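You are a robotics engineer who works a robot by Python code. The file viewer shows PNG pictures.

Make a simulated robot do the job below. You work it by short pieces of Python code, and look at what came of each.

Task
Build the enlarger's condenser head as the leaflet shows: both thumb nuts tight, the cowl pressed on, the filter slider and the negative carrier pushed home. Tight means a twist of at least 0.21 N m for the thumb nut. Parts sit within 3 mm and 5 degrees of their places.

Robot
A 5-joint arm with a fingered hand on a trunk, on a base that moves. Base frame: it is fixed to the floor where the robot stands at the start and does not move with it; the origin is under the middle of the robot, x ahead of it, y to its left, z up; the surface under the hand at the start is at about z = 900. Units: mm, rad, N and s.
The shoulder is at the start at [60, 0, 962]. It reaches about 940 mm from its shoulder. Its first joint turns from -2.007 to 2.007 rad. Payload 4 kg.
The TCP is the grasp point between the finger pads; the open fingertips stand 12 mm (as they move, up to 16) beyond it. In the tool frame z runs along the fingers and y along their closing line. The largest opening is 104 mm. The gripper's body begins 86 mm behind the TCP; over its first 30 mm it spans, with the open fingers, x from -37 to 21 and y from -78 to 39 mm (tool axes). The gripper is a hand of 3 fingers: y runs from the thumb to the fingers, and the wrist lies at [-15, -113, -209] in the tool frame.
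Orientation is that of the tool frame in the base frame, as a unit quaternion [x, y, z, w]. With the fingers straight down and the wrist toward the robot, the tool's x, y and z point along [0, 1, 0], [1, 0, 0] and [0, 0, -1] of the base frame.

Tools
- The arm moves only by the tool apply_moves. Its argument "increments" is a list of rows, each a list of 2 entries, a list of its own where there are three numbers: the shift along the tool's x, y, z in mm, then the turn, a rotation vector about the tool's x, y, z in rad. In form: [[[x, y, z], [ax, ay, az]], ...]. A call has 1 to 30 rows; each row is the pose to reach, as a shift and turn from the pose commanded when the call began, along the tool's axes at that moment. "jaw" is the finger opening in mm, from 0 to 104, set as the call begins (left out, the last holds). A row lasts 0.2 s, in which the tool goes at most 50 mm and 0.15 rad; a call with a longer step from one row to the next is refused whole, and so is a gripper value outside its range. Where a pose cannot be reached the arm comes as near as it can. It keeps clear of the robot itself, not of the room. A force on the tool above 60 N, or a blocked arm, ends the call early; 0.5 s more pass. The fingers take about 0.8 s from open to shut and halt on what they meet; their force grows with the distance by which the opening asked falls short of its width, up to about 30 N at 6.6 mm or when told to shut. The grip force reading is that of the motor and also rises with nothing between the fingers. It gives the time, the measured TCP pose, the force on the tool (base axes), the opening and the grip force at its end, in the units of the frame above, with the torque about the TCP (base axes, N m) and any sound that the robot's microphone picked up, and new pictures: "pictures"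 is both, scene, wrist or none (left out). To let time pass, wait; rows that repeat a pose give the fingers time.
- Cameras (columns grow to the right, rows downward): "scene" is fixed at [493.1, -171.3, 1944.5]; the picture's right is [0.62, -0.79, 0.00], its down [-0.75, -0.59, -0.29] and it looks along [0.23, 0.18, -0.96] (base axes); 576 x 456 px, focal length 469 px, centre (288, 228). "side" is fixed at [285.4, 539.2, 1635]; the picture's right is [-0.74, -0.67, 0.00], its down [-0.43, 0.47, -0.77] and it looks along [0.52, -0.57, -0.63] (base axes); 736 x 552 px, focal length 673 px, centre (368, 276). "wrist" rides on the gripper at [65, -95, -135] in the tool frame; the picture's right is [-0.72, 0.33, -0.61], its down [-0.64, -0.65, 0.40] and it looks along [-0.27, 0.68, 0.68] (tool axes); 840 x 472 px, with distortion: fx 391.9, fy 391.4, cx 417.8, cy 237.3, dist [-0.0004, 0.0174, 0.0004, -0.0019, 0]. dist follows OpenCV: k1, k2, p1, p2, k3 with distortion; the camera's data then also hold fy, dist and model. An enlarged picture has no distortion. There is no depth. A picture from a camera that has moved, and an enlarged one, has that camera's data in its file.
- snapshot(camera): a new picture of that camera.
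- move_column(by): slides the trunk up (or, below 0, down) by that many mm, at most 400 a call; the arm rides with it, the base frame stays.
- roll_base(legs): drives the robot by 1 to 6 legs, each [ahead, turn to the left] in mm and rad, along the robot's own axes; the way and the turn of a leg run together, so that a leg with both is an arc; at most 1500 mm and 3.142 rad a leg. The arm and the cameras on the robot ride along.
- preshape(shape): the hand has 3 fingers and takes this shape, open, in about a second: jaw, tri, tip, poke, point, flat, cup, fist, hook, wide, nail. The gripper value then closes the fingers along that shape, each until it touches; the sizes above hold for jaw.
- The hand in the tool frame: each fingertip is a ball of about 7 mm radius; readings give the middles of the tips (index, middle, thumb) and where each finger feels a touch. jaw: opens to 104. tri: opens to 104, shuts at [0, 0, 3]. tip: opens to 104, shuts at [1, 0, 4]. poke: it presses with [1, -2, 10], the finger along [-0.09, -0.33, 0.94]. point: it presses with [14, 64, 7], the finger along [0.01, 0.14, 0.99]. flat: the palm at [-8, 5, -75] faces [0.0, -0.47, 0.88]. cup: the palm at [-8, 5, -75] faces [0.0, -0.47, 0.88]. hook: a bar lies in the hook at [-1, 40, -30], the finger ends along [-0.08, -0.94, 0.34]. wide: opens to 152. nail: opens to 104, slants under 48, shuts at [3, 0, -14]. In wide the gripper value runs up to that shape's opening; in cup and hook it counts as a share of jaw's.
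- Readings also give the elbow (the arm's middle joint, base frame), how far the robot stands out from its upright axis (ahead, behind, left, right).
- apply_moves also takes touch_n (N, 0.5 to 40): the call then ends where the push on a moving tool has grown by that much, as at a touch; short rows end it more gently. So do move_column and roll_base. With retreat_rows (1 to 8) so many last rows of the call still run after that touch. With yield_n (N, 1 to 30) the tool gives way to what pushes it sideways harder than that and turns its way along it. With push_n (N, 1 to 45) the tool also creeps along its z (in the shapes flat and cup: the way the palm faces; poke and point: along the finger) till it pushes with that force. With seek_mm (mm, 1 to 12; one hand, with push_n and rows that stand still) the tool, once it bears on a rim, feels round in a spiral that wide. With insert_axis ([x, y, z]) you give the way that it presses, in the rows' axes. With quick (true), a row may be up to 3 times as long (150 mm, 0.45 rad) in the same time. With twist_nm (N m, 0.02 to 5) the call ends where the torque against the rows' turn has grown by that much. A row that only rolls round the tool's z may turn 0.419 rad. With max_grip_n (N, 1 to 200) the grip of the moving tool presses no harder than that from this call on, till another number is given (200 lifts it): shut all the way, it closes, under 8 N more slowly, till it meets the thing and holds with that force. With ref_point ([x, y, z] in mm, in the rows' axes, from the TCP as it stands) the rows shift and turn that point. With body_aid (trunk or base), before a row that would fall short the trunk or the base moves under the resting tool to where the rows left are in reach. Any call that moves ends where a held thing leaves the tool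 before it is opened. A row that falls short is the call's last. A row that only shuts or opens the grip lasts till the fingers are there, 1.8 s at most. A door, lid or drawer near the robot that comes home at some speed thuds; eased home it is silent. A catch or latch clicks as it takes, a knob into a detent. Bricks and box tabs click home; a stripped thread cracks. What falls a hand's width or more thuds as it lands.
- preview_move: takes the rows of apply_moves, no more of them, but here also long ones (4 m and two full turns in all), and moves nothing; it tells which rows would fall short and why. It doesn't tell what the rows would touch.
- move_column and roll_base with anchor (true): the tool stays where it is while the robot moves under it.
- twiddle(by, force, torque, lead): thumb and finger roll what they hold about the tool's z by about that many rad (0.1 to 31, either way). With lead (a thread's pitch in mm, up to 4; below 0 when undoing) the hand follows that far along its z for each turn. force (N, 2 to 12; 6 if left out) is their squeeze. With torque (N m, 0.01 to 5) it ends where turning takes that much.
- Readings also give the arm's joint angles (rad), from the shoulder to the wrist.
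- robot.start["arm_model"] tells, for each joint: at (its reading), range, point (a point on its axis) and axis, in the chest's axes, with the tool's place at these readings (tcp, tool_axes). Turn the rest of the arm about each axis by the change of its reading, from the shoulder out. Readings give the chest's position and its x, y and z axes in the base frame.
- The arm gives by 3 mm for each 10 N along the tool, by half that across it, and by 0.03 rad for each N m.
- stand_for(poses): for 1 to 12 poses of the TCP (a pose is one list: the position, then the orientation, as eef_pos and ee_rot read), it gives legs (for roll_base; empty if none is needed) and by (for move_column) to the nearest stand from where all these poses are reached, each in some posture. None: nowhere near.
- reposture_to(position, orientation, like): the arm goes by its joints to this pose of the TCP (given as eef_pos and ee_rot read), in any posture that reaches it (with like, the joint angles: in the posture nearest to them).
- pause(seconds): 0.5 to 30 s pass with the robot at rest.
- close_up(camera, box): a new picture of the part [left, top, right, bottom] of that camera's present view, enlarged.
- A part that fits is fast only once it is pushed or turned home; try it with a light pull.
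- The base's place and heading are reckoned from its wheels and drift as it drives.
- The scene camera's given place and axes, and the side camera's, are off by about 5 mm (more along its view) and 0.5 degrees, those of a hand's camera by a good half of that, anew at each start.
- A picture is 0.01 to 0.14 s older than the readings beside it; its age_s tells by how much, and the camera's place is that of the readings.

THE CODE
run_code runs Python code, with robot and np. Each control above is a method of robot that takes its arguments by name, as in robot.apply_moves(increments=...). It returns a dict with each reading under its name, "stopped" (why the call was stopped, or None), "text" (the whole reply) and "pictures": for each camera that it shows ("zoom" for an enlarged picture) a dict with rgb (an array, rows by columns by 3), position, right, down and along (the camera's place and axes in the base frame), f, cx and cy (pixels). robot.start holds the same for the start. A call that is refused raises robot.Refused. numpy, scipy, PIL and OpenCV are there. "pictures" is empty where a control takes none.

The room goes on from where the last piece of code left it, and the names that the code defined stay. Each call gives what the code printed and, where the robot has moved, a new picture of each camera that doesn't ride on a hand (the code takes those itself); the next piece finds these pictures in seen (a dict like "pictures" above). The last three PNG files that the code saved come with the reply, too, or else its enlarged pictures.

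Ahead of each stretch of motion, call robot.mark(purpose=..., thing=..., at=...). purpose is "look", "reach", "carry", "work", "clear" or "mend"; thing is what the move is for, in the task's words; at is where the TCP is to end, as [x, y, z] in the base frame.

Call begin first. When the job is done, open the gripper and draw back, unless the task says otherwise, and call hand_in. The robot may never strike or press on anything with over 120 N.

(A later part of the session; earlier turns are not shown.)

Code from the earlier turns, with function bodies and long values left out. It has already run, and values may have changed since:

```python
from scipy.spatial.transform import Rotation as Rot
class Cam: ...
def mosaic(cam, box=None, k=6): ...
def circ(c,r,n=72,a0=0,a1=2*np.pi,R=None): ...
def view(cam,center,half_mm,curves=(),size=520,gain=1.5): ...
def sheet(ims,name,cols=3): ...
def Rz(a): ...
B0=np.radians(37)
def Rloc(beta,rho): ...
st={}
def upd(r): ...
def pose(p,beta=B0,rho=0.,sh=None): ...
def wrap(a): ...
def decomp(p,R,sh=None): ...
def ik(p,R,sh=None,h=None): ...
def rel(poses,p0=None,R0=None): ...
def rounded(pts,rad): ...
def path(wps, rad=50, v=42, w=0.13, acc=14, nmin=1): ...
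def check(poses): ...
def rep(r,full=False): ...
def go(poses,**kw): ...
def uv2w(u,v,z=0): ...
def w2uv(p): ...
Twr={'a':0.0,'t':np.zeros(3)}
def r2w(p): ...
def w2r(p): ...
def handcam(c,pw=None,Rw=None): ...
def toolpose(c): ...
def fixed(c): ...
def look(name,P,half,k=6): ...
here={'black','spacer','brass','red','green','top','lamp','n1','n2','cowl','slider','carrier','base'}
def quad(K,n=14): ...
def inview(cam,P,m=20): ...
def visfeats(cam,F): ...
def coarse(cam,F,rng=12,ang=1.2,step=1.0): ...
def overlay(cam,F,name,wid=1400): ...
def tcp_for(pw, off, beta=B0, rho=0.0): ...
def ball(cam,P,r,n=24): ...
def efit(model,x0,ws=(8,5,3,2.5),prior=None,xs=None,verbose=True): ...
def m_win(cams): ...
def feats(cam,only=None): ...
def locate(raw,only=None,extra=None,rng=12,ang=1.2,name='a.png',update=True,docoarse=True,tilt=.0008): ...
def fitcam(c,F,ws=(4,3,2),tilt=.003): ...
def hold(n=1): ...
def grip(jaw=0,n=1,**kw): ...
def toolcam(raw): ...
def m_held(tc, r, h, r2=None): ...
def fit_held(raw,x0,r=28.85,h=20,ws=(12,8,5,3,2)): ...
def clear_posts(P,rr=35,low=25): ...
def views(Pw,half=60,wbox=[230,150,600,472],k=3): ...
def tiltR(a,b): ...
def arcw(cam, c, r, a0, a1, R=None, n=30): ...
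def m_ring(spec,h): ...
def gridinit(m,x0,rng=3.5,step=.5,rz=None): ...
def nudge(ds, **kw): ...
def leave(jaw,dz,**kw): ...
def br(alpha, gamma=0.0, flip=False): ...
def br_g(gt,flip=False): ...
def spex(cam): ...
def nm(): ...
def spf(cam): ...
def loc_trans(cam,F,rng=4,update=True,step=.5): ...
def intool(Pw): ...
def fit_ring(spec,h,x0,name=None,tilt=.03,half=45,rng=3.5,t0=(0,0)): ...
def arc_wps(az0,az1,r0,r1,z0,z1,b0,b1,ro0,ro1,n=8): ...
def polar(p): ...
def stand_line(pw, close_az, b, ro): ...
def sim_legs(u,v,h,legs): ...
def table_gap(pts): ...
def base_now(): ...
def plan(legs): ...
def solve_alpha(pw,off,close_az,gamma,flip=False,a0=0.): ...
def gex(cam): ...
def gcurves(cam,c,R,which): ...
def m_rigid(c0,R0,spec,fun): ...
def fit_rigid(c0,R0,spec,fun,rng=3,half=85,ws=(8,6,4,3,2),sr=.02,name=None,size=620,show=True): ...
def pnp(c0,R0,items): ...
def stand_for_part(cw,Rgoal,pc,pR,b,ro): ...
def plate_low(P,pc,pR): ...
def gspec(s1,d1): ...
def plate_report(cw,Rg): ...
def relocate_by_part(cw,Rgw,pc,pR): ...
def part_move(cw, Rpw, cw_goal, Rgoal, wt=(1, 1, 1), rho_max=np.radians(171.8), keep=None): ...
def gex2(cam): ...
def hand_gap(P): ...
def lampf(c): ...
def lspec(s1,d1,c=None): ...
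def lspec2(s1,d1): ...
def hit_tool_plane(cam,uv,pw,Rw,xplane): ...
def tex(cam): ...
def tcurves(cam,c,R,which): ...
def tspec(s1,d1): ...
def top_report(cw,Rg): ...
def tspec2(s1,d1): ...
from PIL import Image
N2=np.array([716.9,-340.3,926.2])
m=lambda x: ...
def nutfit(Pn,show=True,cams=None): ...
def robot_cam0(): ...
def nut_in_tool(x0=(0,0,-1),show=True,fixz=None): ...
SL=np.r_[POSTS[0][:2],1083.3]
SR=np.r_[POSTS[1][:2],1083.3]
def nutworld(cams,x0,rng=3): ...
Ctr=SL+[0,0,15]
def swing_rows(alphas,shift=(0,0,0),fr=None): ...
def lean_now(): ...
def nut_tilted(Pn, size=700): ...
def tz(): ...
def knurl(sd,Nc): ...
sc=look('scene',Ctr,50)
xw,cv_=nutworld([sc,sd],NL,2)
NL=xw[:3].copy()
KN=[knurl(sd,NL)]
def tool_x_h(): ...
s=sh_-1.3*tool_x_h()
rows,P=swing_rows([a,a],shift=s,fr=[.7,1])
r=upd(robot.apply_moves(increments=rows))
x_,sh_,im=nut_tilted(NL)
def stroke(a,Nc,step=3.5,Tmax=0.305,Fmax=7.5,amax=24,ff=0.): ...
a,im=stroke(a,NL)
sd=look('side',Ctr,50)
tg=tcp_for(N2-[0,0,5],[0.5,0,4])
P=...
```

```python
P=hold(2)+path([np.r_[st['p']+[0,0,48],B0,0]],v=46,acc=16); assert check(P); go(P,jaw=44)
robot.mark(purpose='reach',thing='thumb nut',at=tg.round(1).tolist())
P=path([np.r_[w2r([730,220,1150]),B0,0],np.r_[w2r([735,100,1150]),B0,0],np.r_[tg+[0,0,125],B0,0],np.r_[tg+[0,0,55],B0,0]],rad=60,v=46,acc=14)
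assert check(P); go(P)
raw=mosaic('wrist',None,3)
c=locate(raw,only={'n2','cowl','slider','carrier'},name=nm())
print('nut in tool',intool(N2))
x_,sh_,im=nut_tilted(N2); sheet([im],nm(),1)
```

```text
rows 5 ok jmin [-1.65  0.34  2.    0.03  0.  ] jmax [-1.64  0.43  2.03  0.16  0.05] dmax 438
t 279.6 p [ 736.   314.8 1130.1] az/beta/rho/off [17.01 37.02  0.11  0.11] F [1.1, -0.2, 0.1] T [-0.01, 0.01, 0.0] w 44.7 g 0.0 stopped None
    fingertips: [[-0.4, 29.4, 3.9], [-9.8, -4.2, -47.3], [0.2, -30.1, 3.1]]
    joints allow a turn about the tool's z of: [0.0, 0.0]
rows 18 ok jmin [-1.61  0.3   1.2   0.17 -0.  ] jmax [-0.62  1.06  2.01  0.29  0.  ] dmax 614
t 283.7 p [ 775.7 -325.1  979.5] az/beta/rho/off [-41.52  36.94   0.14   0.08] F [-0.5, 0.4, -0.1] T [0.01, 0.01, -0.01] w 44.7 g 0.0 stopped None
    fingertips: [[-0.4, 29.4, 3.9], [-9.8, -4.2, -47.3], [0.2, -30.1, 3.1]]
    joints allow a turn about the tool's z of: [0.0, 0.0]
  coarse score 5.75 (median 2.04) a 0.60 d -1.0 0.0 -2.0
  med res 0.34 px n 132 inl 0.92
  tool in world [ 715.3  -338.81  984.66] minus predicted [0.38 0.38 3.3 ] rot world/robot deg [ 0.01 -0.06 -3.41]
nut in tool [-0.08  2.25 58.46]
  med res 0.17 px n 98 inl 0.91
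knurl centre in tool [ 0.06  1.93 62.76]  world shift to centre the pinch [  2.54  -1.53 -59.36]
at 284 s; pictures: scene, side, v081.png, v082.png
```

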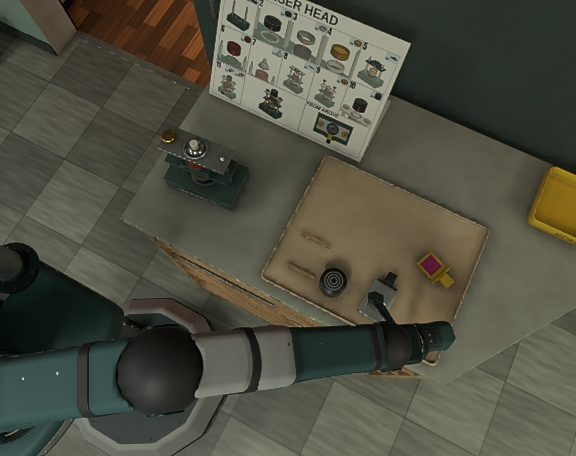

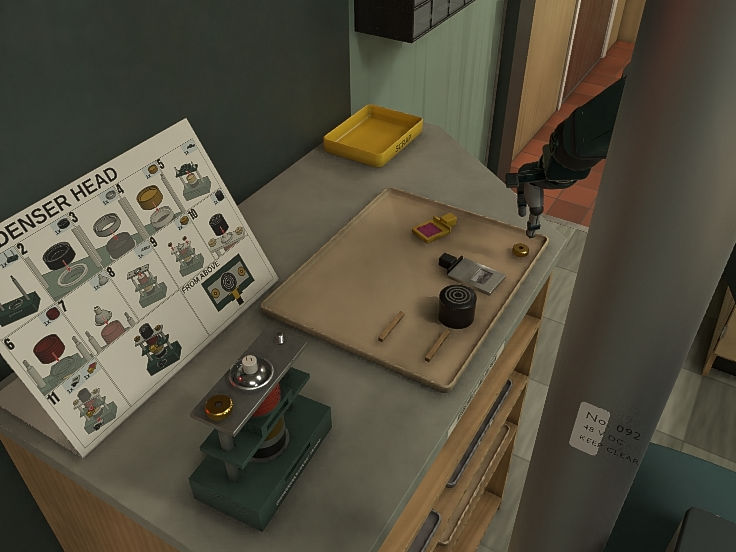

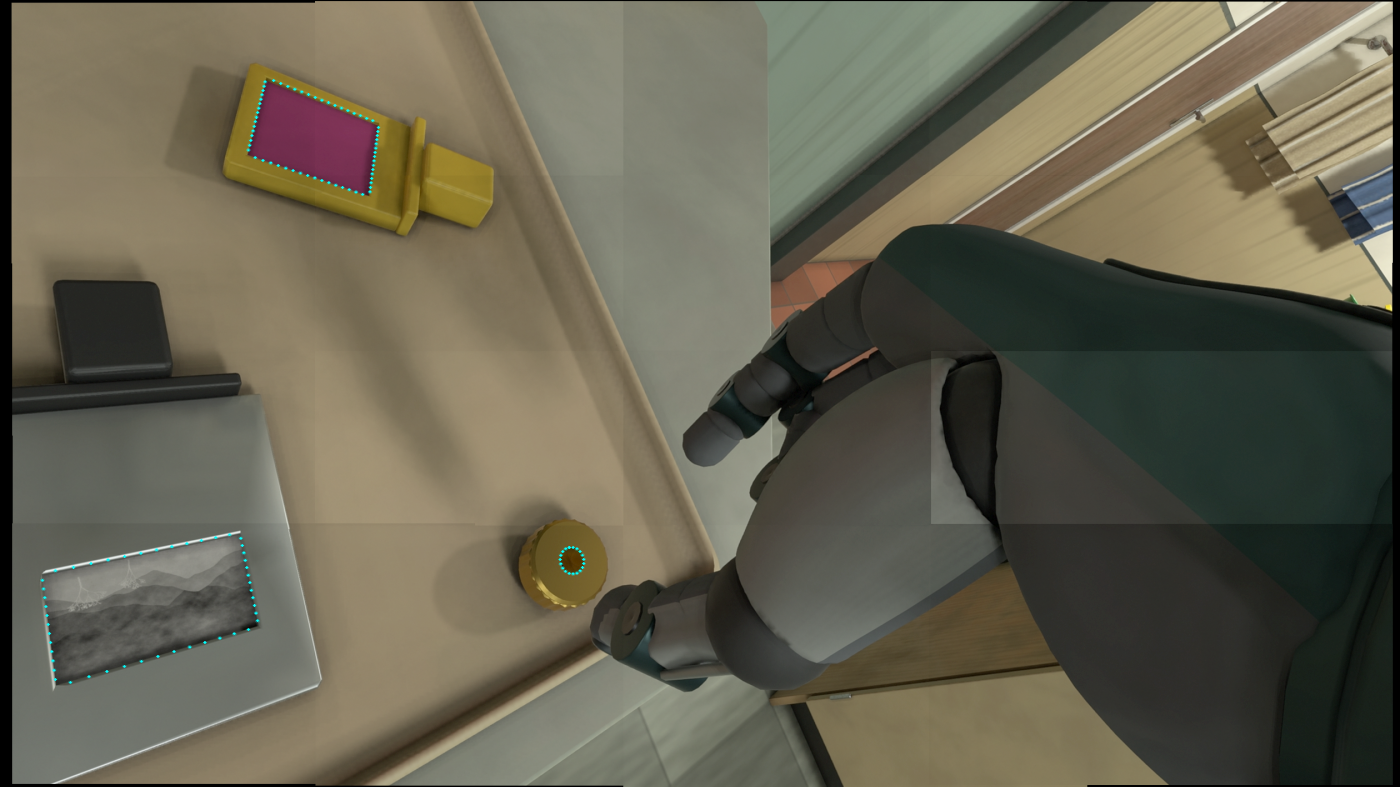

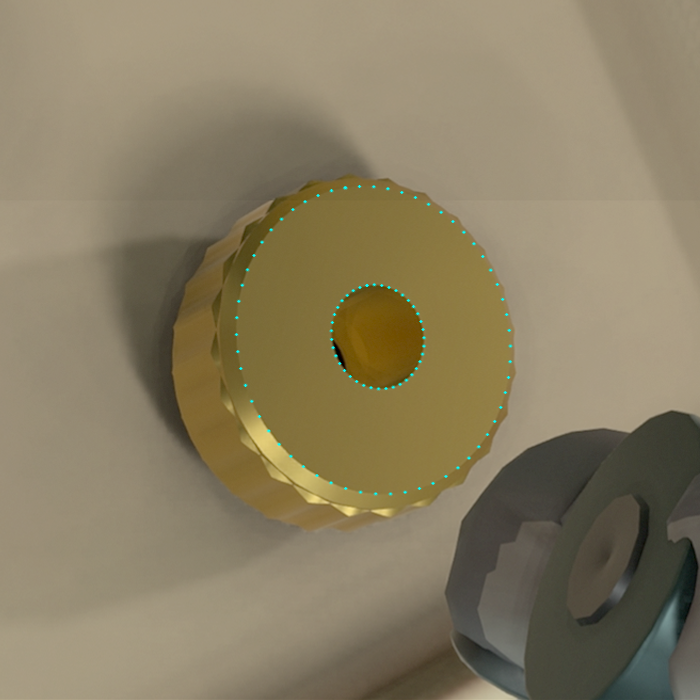

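```python
r6=mosaic('wrist',[0,0,420,472],6); CW2=Cam(c.pos,c.R,r6.f,r6.cx,r6.cy,r6.img,'wrist')
d=sh_+[0,0,0.5]; az,b,ro,_=decomp(st['p'],st['R'])
nudge([[d[0]*.6,d[1]*.6,d[2]*.2],[d[0],d[1],d[2]*.5],[d[0],d[1],d[2]*.8],[d[0],d[1],d[2]]],touch_n=3)
x_,sh_,im=nut_tilted(N2); sheet([im],nm(),1)
```

```text
t 286.5 p [ 778.6 -326.6  920.5] az/beta/rho/off [-41.45  36.94   0.2    0.04] F [1.1, 0.7, 1.1] T [-0.01, 0.0, 0.02] w 44.7 g 0.0 stopped None
    fingertips: [[-0.4, 29.4, 3.9], [-9.8, -4.2, -47.3], [0.2, -30.1, 3.1]]
    joints allow a turn about the tool's z of: [0.0, 0.0]
  med res 0.21 px n 100 inl 1.00
knurl centre in tool [-0.12 -1.08  3.68]  world shift to centre the pinch [ 0.22  0.33 -0.28]
at 286 s; pictures: scene, side, v083.png
```

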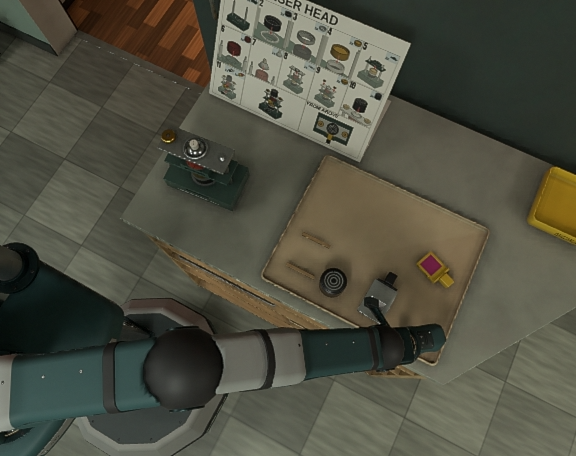

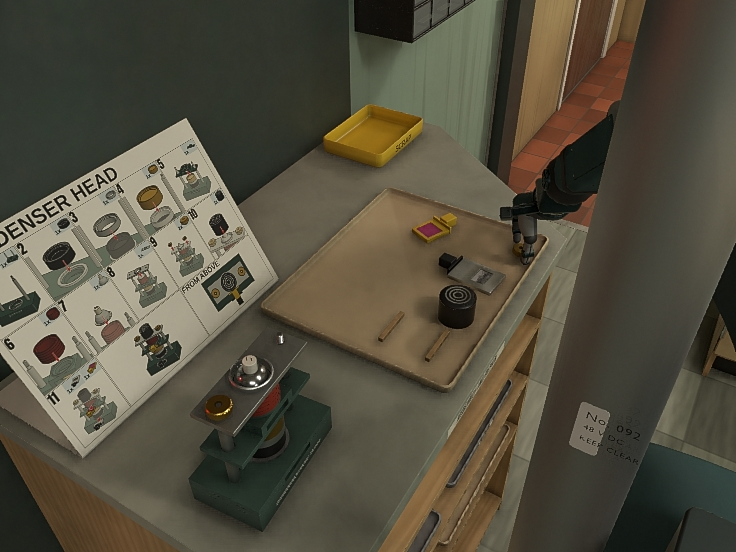

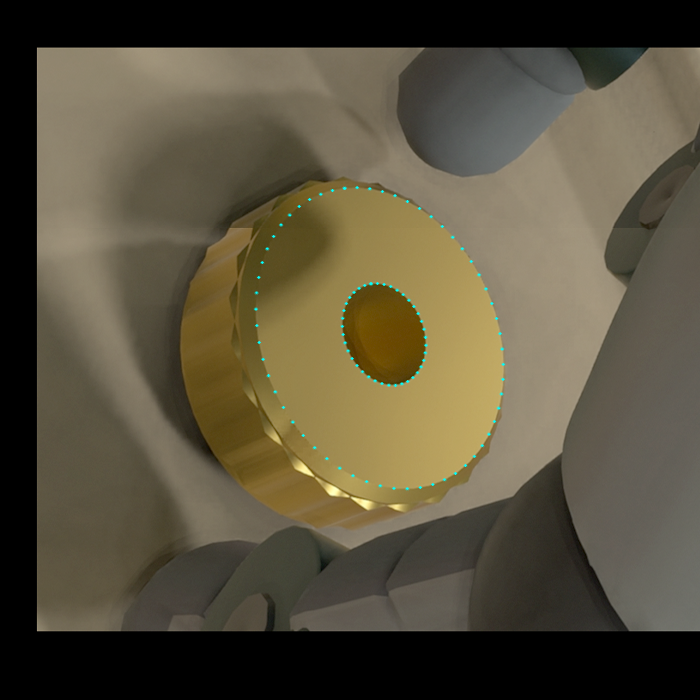

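```python
grip(0,1,max_grip_n=10); xn,im=nut_in_tool((0,-1,-1.4)); assert 19<st['gripper_width']<27 and st['grip_force']>6
here.discard('n2')
tg=tcp_for(SR+[0,0,-8],xn[:3]+[0,0,15])
robot.mark(purpose='carry',thing='thumb nut',at=tg.round(1).tolist())
hv=tg+[0,0,28]
P=path([np.r_[st['p']+[0,0,110],B0,0],np.r_[w2r([742,60,1140]),B0,0],np.r_[hv+[0,0,24],B0,0],np.r_[hv,B0,0]],rad=70,v=44,acc=12)
assert check(P); clear_posts(P,15,13); print(np.array([r2w(p) for p,_ in P]).round(0))
go(P)
xn,im=nut_in_tool(xn[:3]); Ctr=SR+[0,0,15]
Nw=r2w(st['p']+st['R']@xn[:3]); print('by readings',Nw)
sc=look('scene',Ctr,50); sd=look('side',Ctr,50)
sheet([im,view(sc,Ctr,40,[circ(SR,3,14),circ(Nw,12.9,30)],700,1.8),view(sd,Ctr,40,[circ(SR,3,14),circ(Nw,12.9,30)],700,1.8)],nm(),3)
```

```text
t 287.8 p [ 778.7 -326.6  920.2] az/beta/rho/off [-41.42  37.05   0.19  -0.01] F [-1.0, -0.3, 0.2] T [0.0, 0.0, 0.0] w 20.8 g 9.3 stopped None
    mean force: [-0.06, 0.18, 0.18]
    fingertips: [[0.0, 17.3, 4.1], [-9.3, -3.7, -48.8], [-0.5, -20.0, 3.8]]
    touch: [[0.3, 12.4, 3.7], -, [1.4, -15.8, 3.5]]
    joints allow a turn about the tool's z of: [0.0, 0.0]
  med res 0.20 px n 89 inl 0.98
nut top in tool [-0.41 -1.41 -1.23] tilt [-0.09 -0.38]
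rows 18 ok jmin [-1.42  0.35  1.16  0.13 -0.  ] jmax [-0.62  1.15  1.97  0.26  0.  ] dmax 622
post clearance 21
[[ 718. -340.  937.]
 [ 718. -340.  960.]
 [ 718. -337.  994.]
 [ 720. -317. 1030.]
 [ 722. -280. 1051.]
 [ 724. -240. 1062.]
 [ 727. -199. 1072.]
 [ 729. -159. 1083.]
 [ 731. -118. 1094.]
 [ 734.  -77. 1104.]
 [ 736.  -37. 1115.]
 [ 739.    4. 1125.]
 [ 741.   45. 1134.]
 [ 743.   87. 1139.]
 [ 744.  129. 1141.]
 [ 745.  163. 1137.]
 [ 746.  184. 1128.]
 [ 746.  188. 1117.]]
t 292.0 p [ 775.7  204.9 1112.1] az/beta/rho/off [ 5.04 37.08  0.15 -0.22] F [-0.5, -0.5, -0.9] T [0.0, 0.0, 0.01] w 20.4 g 10.1 stopped None
    fingertips: [[0.0, 17.3, 4.1], [-8.7, -2.4, -58.6], [-1.1, -18.8, 3.1]]
    touch: [[-1.4, 13.6, 3.6], -, [-0.5, -13.4, 3.1]]
    joints allow a turn about the tool's z of: [0.0, 0.0]
  med res 0.11 px n 85 inl 0.96
nut top in tool [-0.69 -0.16 -1.6 ] tilt [ 1.11 -0.48]
by readings [ 746.65  189.56 1118.86]
at 292 s; pictures: scene, side
```

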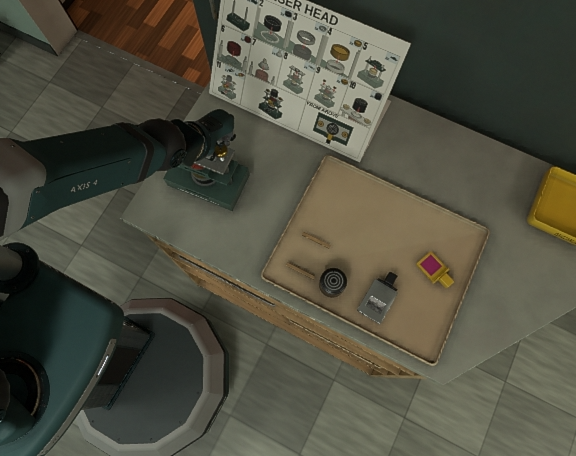

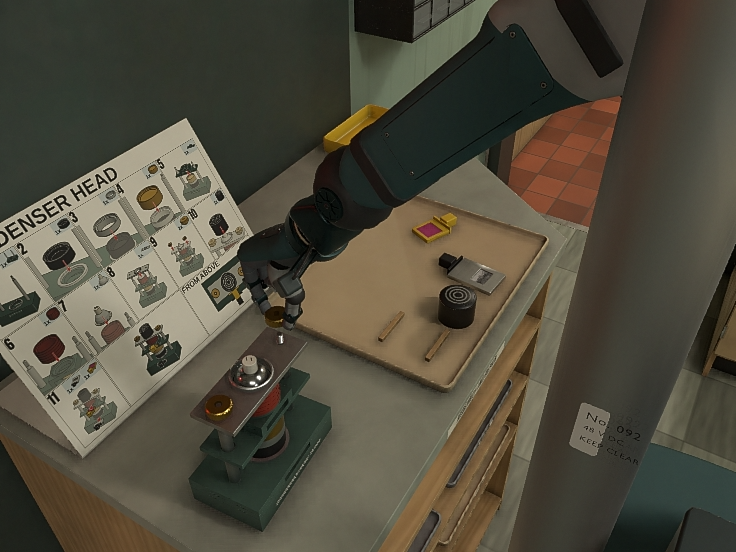

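```python
xw,cv_=nutworld([sc,sd],Nw,4)
m=lambda x:[(cc,circ(x[:3],3.0,24)) for cc in (sc,sd)]
tipR=efit(m,SR,ws=(4,3,2),prior=lambda x:(x-SR)*.5); print(tipR,SR)
sheet([view(sc,Ctr,35,cv_+[circ(tipR,3,14)],700,1.8),view(sd,Ctr,35,cv_+[circ(tipR,3,14)],700,1.8)],nm(),2); sheet([im],nm(),1)
```

```text
med res 0.20 px n 191 inl 0.87
nut top world [ 745.31  187.06 1115.34] tilt [-0.77  1.31]
  med res 0.29 px n 42 inl 0.83
[ 744.96  186.91 1082.93] [ 744.65  187.27 1083.3 ]
at 292 s; pictures: v085.png, v086.png
```

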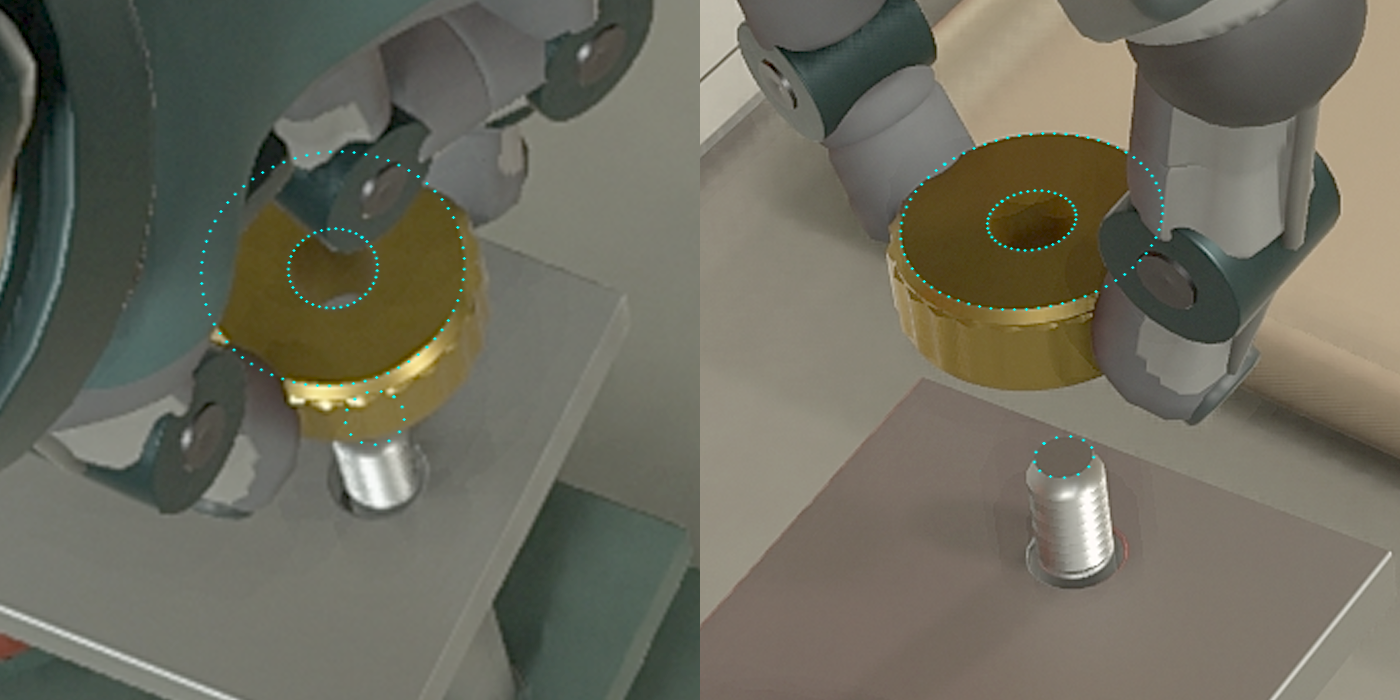

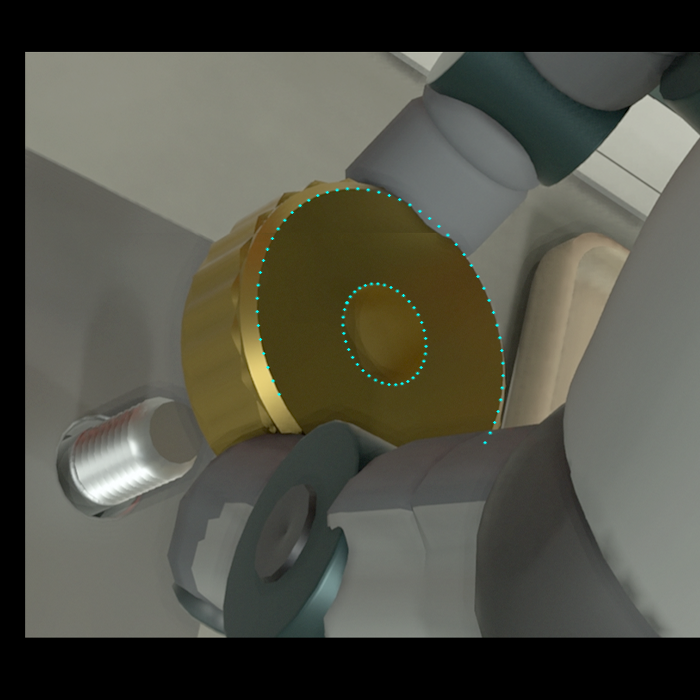

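```python
Rn=Rot.from_rotvec([xw[3],xw[4],0]).as_matrix(); bot=xw[:3]-15*Rn[:,2]
d=part_move(bot,Rn,np.r_[744.8,187.1,1083.3],np.eye(3),wt=(1,1,1e-3))
Twr['t']=Twr['t']+xw[:3]-Nw
d[3:]*=0.6
rows=[np.r_[d[:2],d[2]+z,d[3:]] for z in (11,6,2,-1,-4,-6.5,-8,-9.5,-11,-12.5)]
nudge(rows,touch_n=2.5)
Nw=r2w(st['p']+st['R']@xn[:3]); print('by readings',Nw)
sc=look('scene',Ctr,50); sd=look('side',Ctr,50); xw,cv_=nutworld([sc,sd],Nw)
print('bottom above plate',xw[2]-15-1069.8)
sheet([view(sc,SR,35,cv_,700,1.8),view(sd,SR,30,cv_,700,1.8)],nm(),2)
```

```text
move [ -0.5   -0.01 -16.96] [1.34 1.18] left (part axes, deg) [-0.   -0.   -1.01]
t 294.4 p [ 774.2  204.9 1086.5] az/beta/rho/off [ 4.95 37.75  0.75 -0.1 ] F [-0.9, 0.6, 1.3] T [0.02, 0.03, 0.01] w 20.4 g 10.1 stopped stopped in row 9: the force on the tool changed by as much as was asked; the commanded pose now lies on the row's line, as far along as the tool got
    fingertips: [[0.0, 17.3, 4.1], [-8.7, -2.4, -58.6], [-1.1, -18.8, 3.1]]
    touch: [[-0.1, 13.0, 4.4], -, [0.4, -13.7, 3.2]]
    joints allow a turn about the tool's z of: [0.0, 0.0]
    stopped in row 9: the force on the tool changed by as much as was asked; the commanded pose now lies on the row's line, as far along as the tool got
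by readings [ 743.79  187.14 1089.73]
  med res 0.18 px n 181 inl 0.87
nut top world [ 744.35  187.49 1090.37] tilt [-0.34  0.02]
bottom above plate 5.573650031187981
at 294 s; pictures: scene, side, v087.png
```

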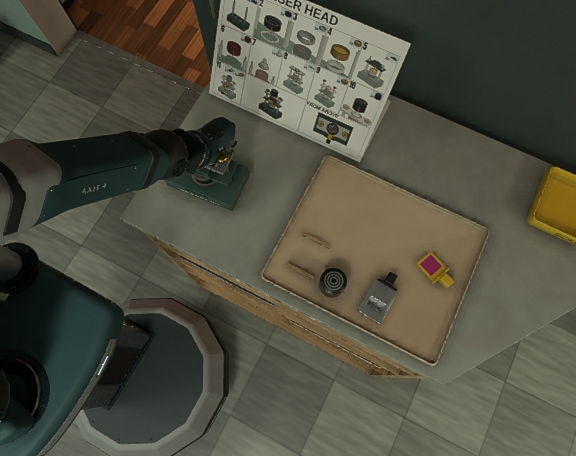

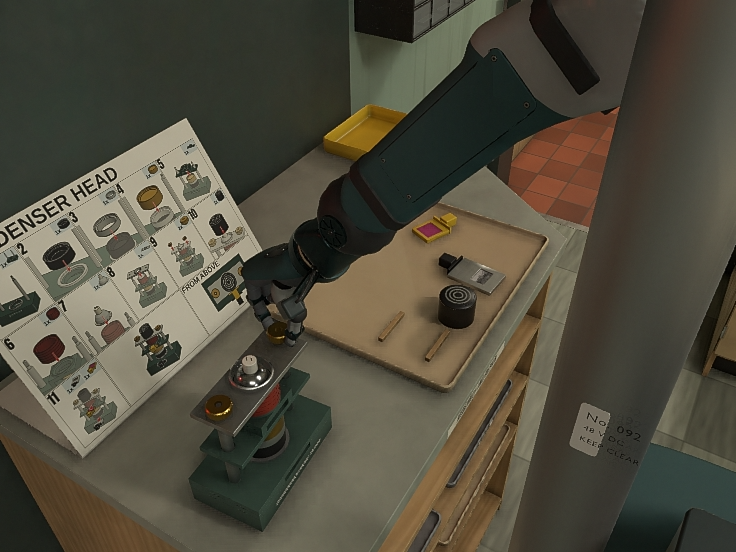

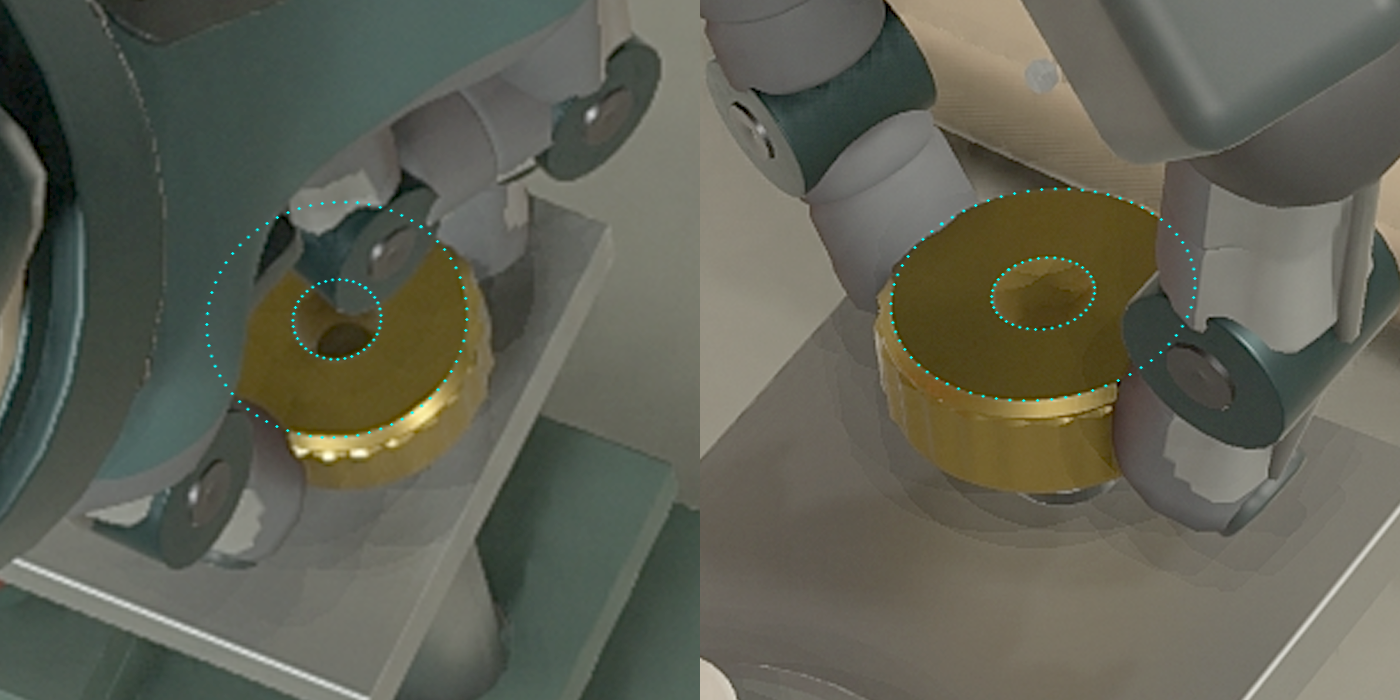

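```python
robot.mark(purpose='work',thing='thumb nut',at=(st['p']-[0,0,5]).round(1).tolist())
r=upd(robot.twiddle(by=24.0,lead=1.25,torque=0.27,force=6)); rep(r)
sc=look('scene',Ctr,50); sd=look('side',Ctr,50); xw,cv_=nutworld([sc,sd],xw[:3]-[0,0,4.5],3)
print('bottom above plate',xw[2]-15-1069.8)
xn,im=nut_in_tool(xn[:3]-[0,0,1])
sheet([im,view(sd,SR,30,cv_,700,1.8)],nm(),2)
```

```text
t 355.5 p [ 774.6  203.2 1079.8] az/beta/rho/off [ 4.74 37.58  0.59  0.03] F [-0.1, -1.0, 3.2] T [-0.01, 0.06, -0.05] w 22.1 g 8.8 stopped the wrist has no room to roll
    mean force: [-0.45, -0.88, 4.03]
    fingertips: [[-0.6, 17.5, 4.6], [-9.5, -3.0, -57.2], [0.1, -20.5, 3.5]]
    touch: [[0.9, 12.8, 3.9], -, [2.3, -16.8, 4.9]]
    fingers rolled: 19.268
    strokes: 28
    stopped: the wrist has no room to roll
  med res 0.18 px n 182 inl 0.91
nut top world [ 744.29  187.54 1085.4 ] tilt [-0.02 -0.24]
bottom above plate 0.6047295686637426
  med res 0.14 px n 90 inl 0.93
nut top in tool [ 1.05 -0.49 -3.52] tilt [ 0.19 -0.57]
at 356 s; pictures: scene, side, v088.png
```

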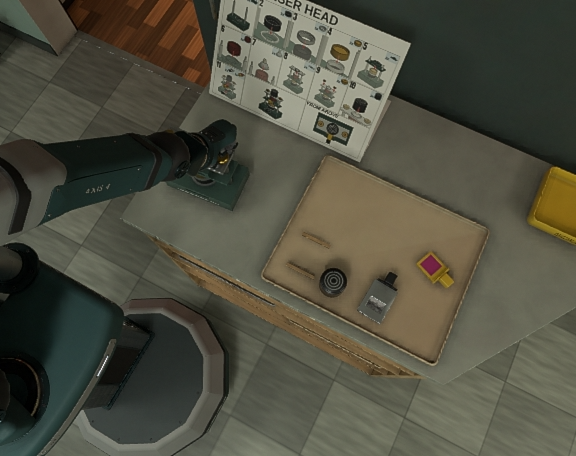

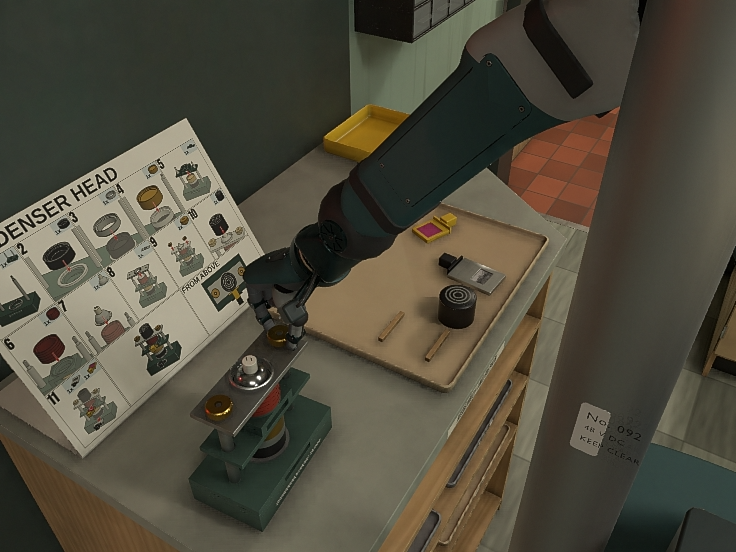

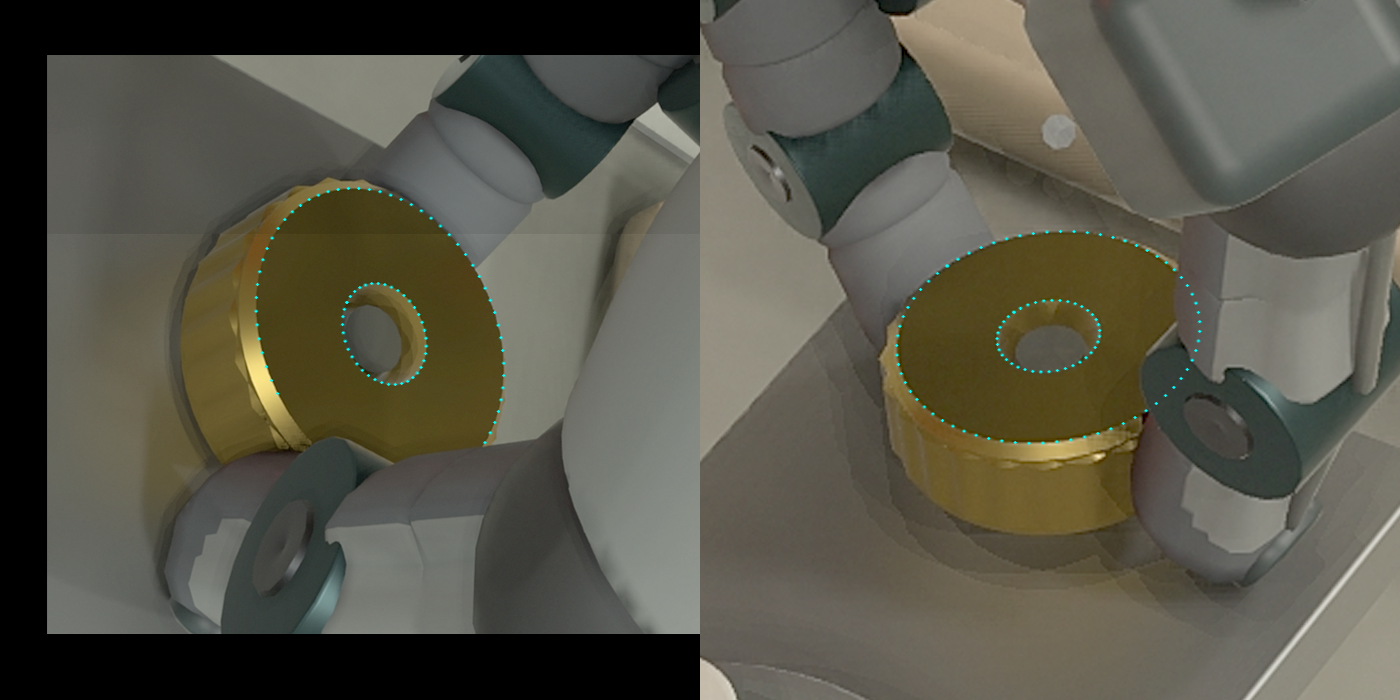

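```python
NR=xw[:3].copy(); Twr['t']=Twr['t']+xw[:3]-r2w(st['p']+st['R']@xn[:3])
rows,P=swing_rows([0,0,-2,-6,-10.5,-15,-18.5,-20],shift=(0,0,2.2),fr=[0,.5,1,1,1,1,1,1]); assert check(P)
rows[0]=[[0,0,0],[0,0,0]]
r=upd(robot.apply_moves(increments=rows,jaw=38)); rep(r); print(lean_now()); a=-20
x_,sh_,im=nut_tilted(NR); sd=look('side',Ctr,50); KN=[knurl(sd,NR)]
sheet([im,view(sd,SR,40,[],700,1.8)],nm(),2)
```

```text
rows 8 ok jmin [-1.46  0.44  1.98 -0.06 -0.54] jmax [-1.42  0.46  2.04  0.06  0.  ] dmax 443
t 358.2 p [ 774.3  204.  1080.8] az/beta/rho/off [  6.98  41.48 -31.16   0.07] F [-0.3, 0.4, 0.2] T [0.01, 0.01, -0.04] w 38.2 g 0.0 stopped None
    fingertips: [[0.1, 26.3, 3.5], [-8.9, -3.2, -47.3], [0.5, -26.9, 2.6]]
    joints allow a turn about the tool's z of: [0.0, 0.0]
(array([-20.  ,   0.13]), np.float64(28.019919567866097))
  med res 0.24 px n 100 inl 1.00
knurl centre in tool [ 0.99 -0.25  2.49]  world shift to centre the pinch [-0.14  1.87  0.35]
at 358 s; pictures: scene, side, v089.png
```

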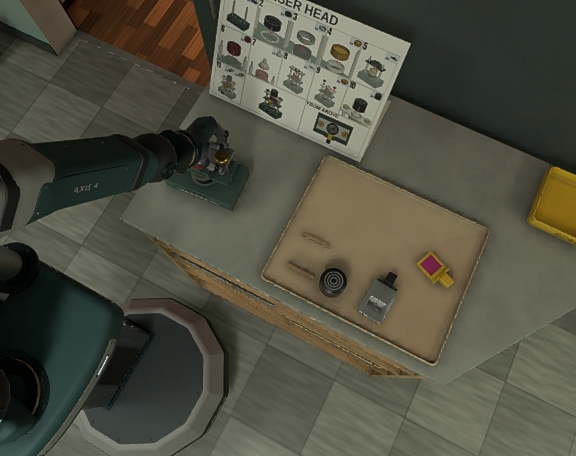

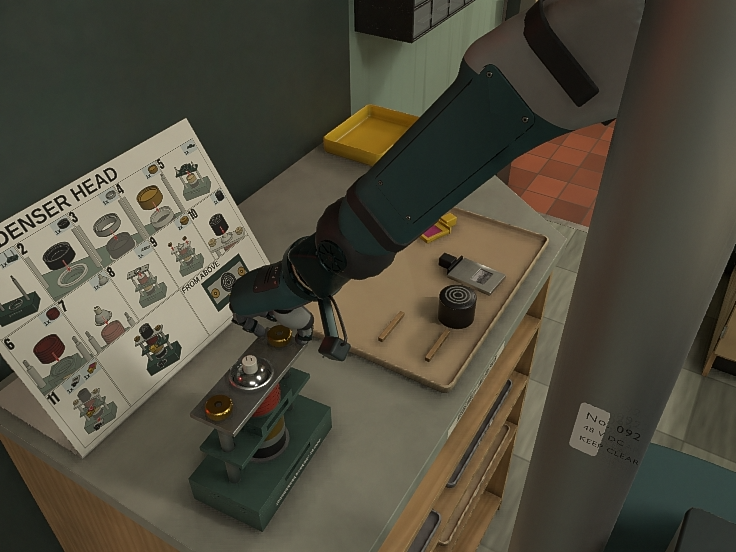

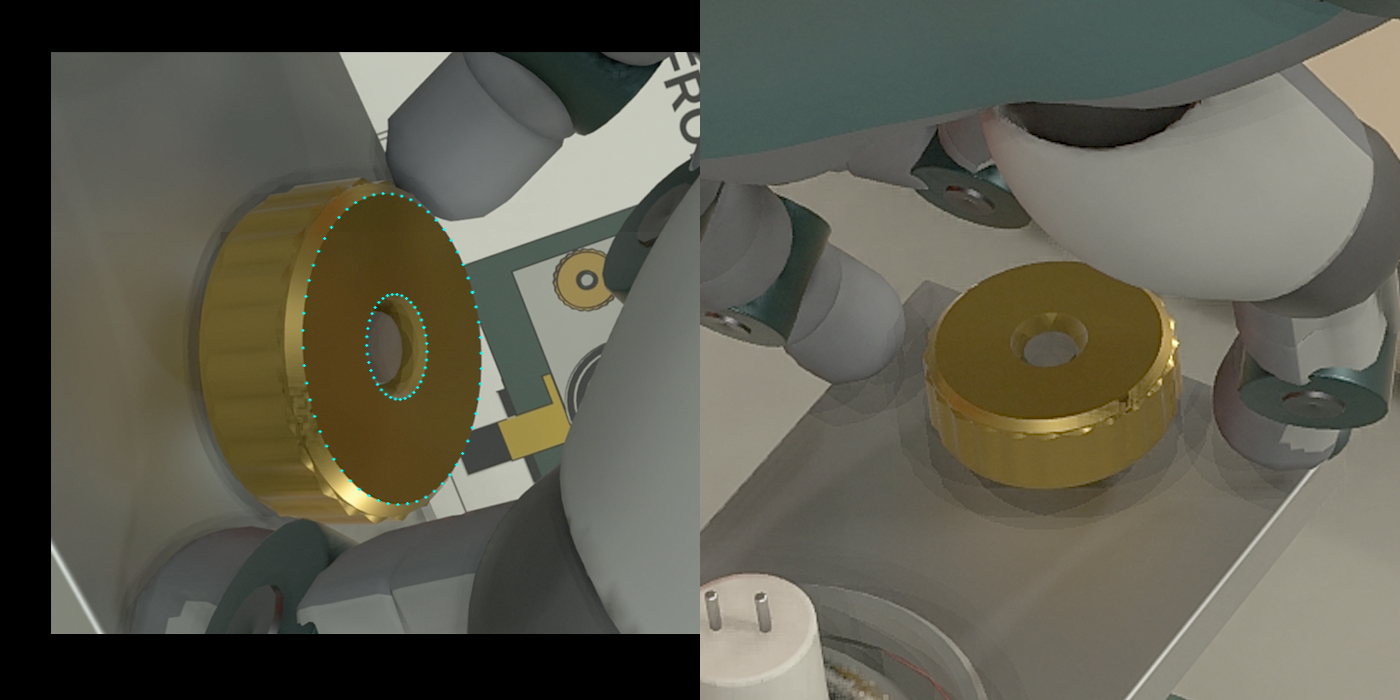

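```python
grip(0,3,max_grip_n=30); print('bias',st['torque'])
rows,P=swing_rows([a+1.5,a+3.5,a+5.5,a+7.5,a+9.5]); a+=9.5
r=upd(robot.apply_moves(increments=rows)); rep(r); x_,sh_,im=nut_tilted(NR); KN.append(knurl(look('side',NR,25),NR))
if np.linalg.norm(st['ft_force'][:2])<7 and st['torque'][2]<0.27: a,im=stroke(a,NR,step=4,Tmax=0.28)
Image.fromarray(np.vstack([k[:120] for k in KN])).save(nm()); sd=look('side',Ctr,50)
sheet([im,view(sd,SR,40,[circ(NR,12.9,40)],700,1.8)],nm(),2)
```

```text
t 360.1 p [ 774.1  203.2 1081. ] az/beta/rho/off [  6.76  41.39 -31.27   0.25] F [3.0, -1.5, 0.7] T [0.05, 0.03, 0.02] w 18.0 g 29.6 stopped None
    mean force: [1.45, -1.16, -0.03]
    fingertips: [[0.0, 16.1, 4.0], [-8.8, -2.9, -55.5], [-0.9, -18.3, 3.3]]
    touch: [[0.4, 13.0, 4.1], -, [0.9, -14.0, 1.8]]
    joints allow a turn about the tool's z of: [0.0, 0.0]
bias [0.05, 0.03, 0.02]
t 361.5 p [ 774.4  203.4 1081.4] az/beta/rho/off [  5.84  38.17 -17.24   0.14] F [2.5, -1.3, -0.2] T [0.0, -0.1, 0.11] w 17.5 g 29.7 stopped None
    fingertips: [[1.1, 15.4, 4.0], [-8.6, -1.9, -58.6], [-2.3, -18.9, 3.2]]
    touch: [[1.4, 12.3, 4.2], -, [-2.3, -13.9, 3.3]]
    joints allow a turn about the tool's z of: [0.0, 0.0]
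  med res 0.14 px n 85 inl 0.98
knurl centre in tool [ 0.75 -1.05  2.67]  world shift to centre the pinch [-0.43  1.29  0.49]
  med res 0.16 px n 90 inl 0.98
knurl centre in tool [ 0.2  -1.22  3.13]  world shift to centre the pinch [-0.35  0.67  0.2 ]
a -6.5 Tz 0.15 about nut 0.147 F [ 0.6 -2.5 -1.6] w 17.4 tips [1.1, 15.4, 4.0] [-3.0, -18.7, 3.0] None
at 362 s; pictures: scene, side, v090.png, v091.png
```

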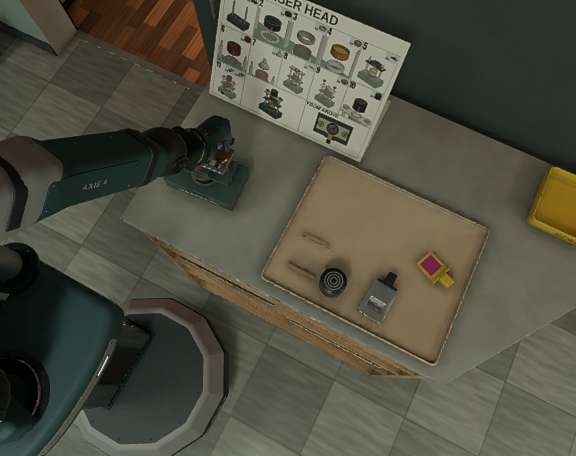

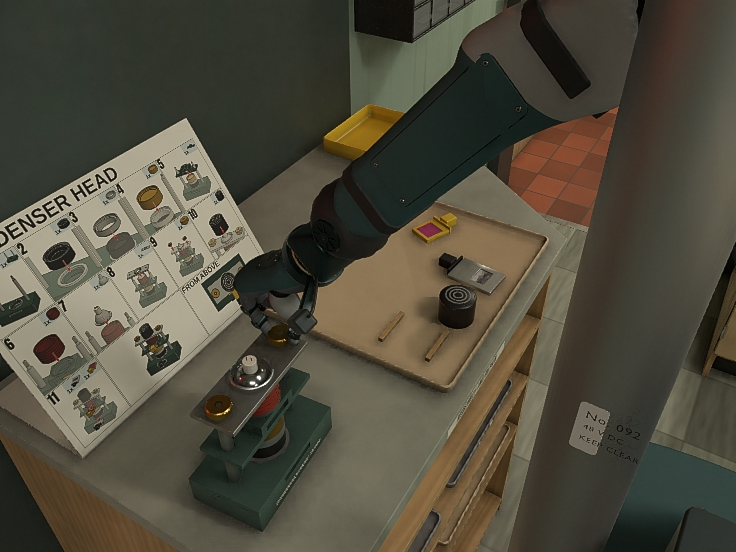

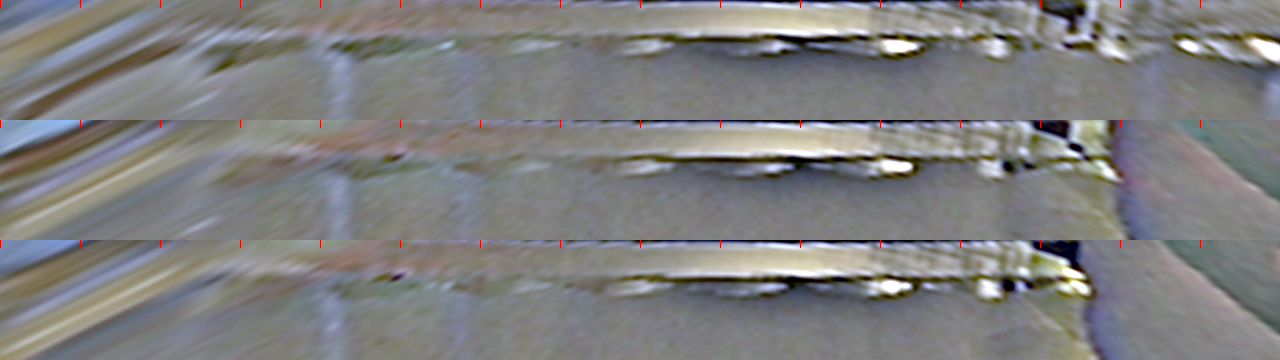

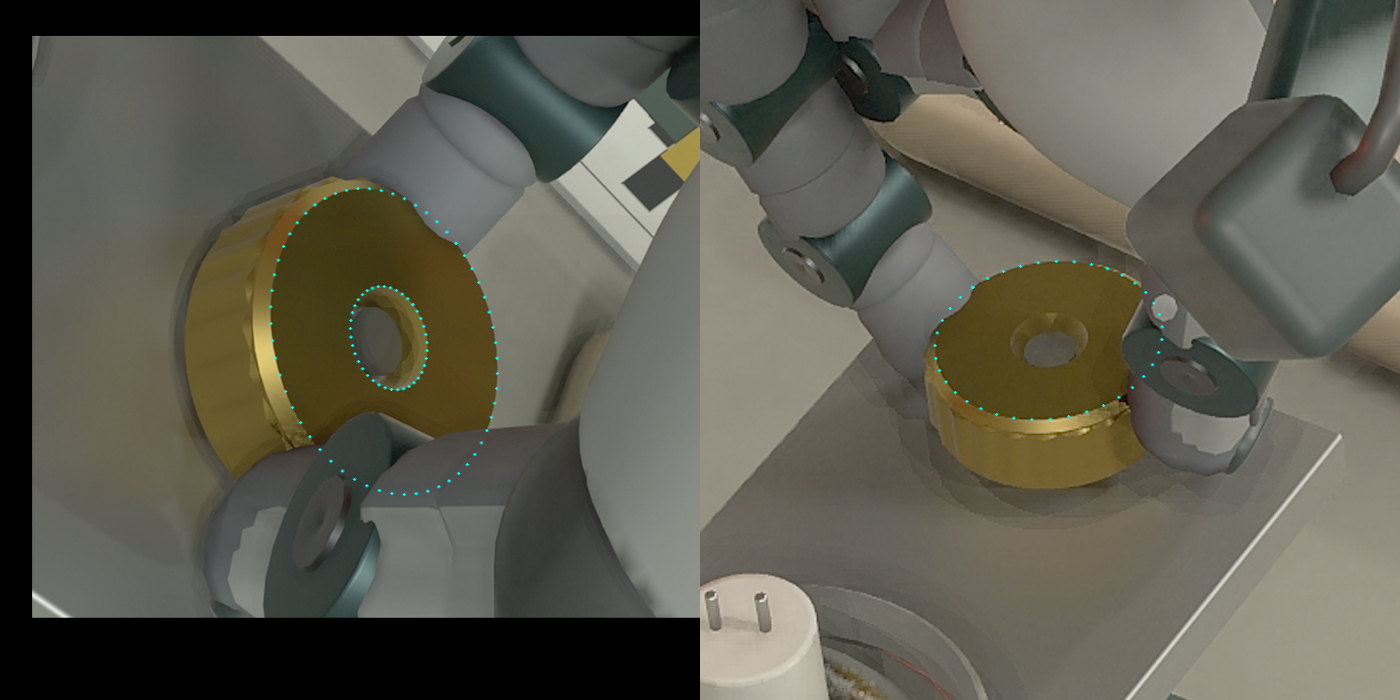

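```python
def stroke(a,Nc,step=3.5,Tmax=0.305,Fmax=7.5,amax=24,wmin=15):
    while a<amax:
        Fw=Rz(Twr['a'])@np.array(st['ft_force']); Fw[2]=0; n=np.linalg.norm(Fw)
        s=Fw/n*min(1.2,max(0,n-3.5)*.3)
        rows,P=swing_rows([a+step/3,a+step*2/3,a+step],shift=s,fr=[1/3,2/3,1]); a+=step
        r=upd(robot.apply_moves(increments=rows))
        x_,sh,im=nut_tilted(Nc); Fw=Rz(Twr['a'])@np.array(st['ft_force'])
        rr=-(Rz(Twr['a'])@st['R'])@x_; Tn=st['torque'][2]+(rr[0]*Fw[1]-rr[1]*Fw[0])/1000
        print('a %.1f Tz %.2f about nut %.3f F'%(a,st['torque'][2],Tn),Fw.round(1),'w',st['gripper_width'],'tips',st['fingertips'][0],st['fingertips'][2],r['stopped'])
        KN.append(knurl(look('side',Nc,25),Nc))
        if r['stopped'] or Tn>Tmax or np.linalg.norm(Fw[:2])>Fmax or st['gripper_width']<wmin: break
    return a,im
a,im=stroke(a,NR,step=4.5,Tmax=0.29)
Image.fromarray(np.vstack([k[:120] for k in KN])).save(nm()); sd=look('side',Ctr,50)
sheet([im,view(sd,SR,40,[circ(NR,12.9,40)],700,1.8)],nm(),2)
```

```text
med res 0.17 px n 94 inl 0.95
knurl centre in tool [-0.29 -1.62  2.87]  world shift to centre the pinch [-0.63  0.18  0.52]
a -2.0 Tz 0.22 about nut 0.214 F [-0.6 -3.8  0.1] w 17.4 tips [1.1, 15.4, 4.0] [-3.0, -18.7, 3.0] None
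  med res 0.13 px n 85 inl 0.96
knurl centre in tool [-0.33 -1.52  3.11]  world shift to centre the pinch [-0.52  0.18  0.3 ]
a 2.5 Tz 0.24 about nut 0.234 F [ 2.3 -3.5 -0.6] w 17.4 tips [0.0, 15.7, 3.8] [-1.0, -19.7, 2.9] None
  med res 0.15 px n 87 inl 0.97
knurl centre in tool [-0.46 -1.35  3.1 ]  world shift to centre the pinch [-0.34  0.05  0.3 ]
a 7.0 Tz 0.26 about nut 0.256 F [-0.8 -3.  -0.7] w 16.6 tips [0.0, 15.7, 3.8] [1.8, -19.0, 2.8] None
  med res 0.14 px n 87 inl 0.94
knurl centre in tool [-0.61 -1.17  2.92]  world shift to centre the pinch [-0.22 -0.16  0.45]
a 11.5 Tz 0.31 about nut 0.307 F [ 0.5 -2.8  0.4] w 16.5 tips [0.0, 15.7, 3.8] [2.5, -19.3, 3.1] None
at 366 s; pictures: scene, side, v092.png, v093.png
```

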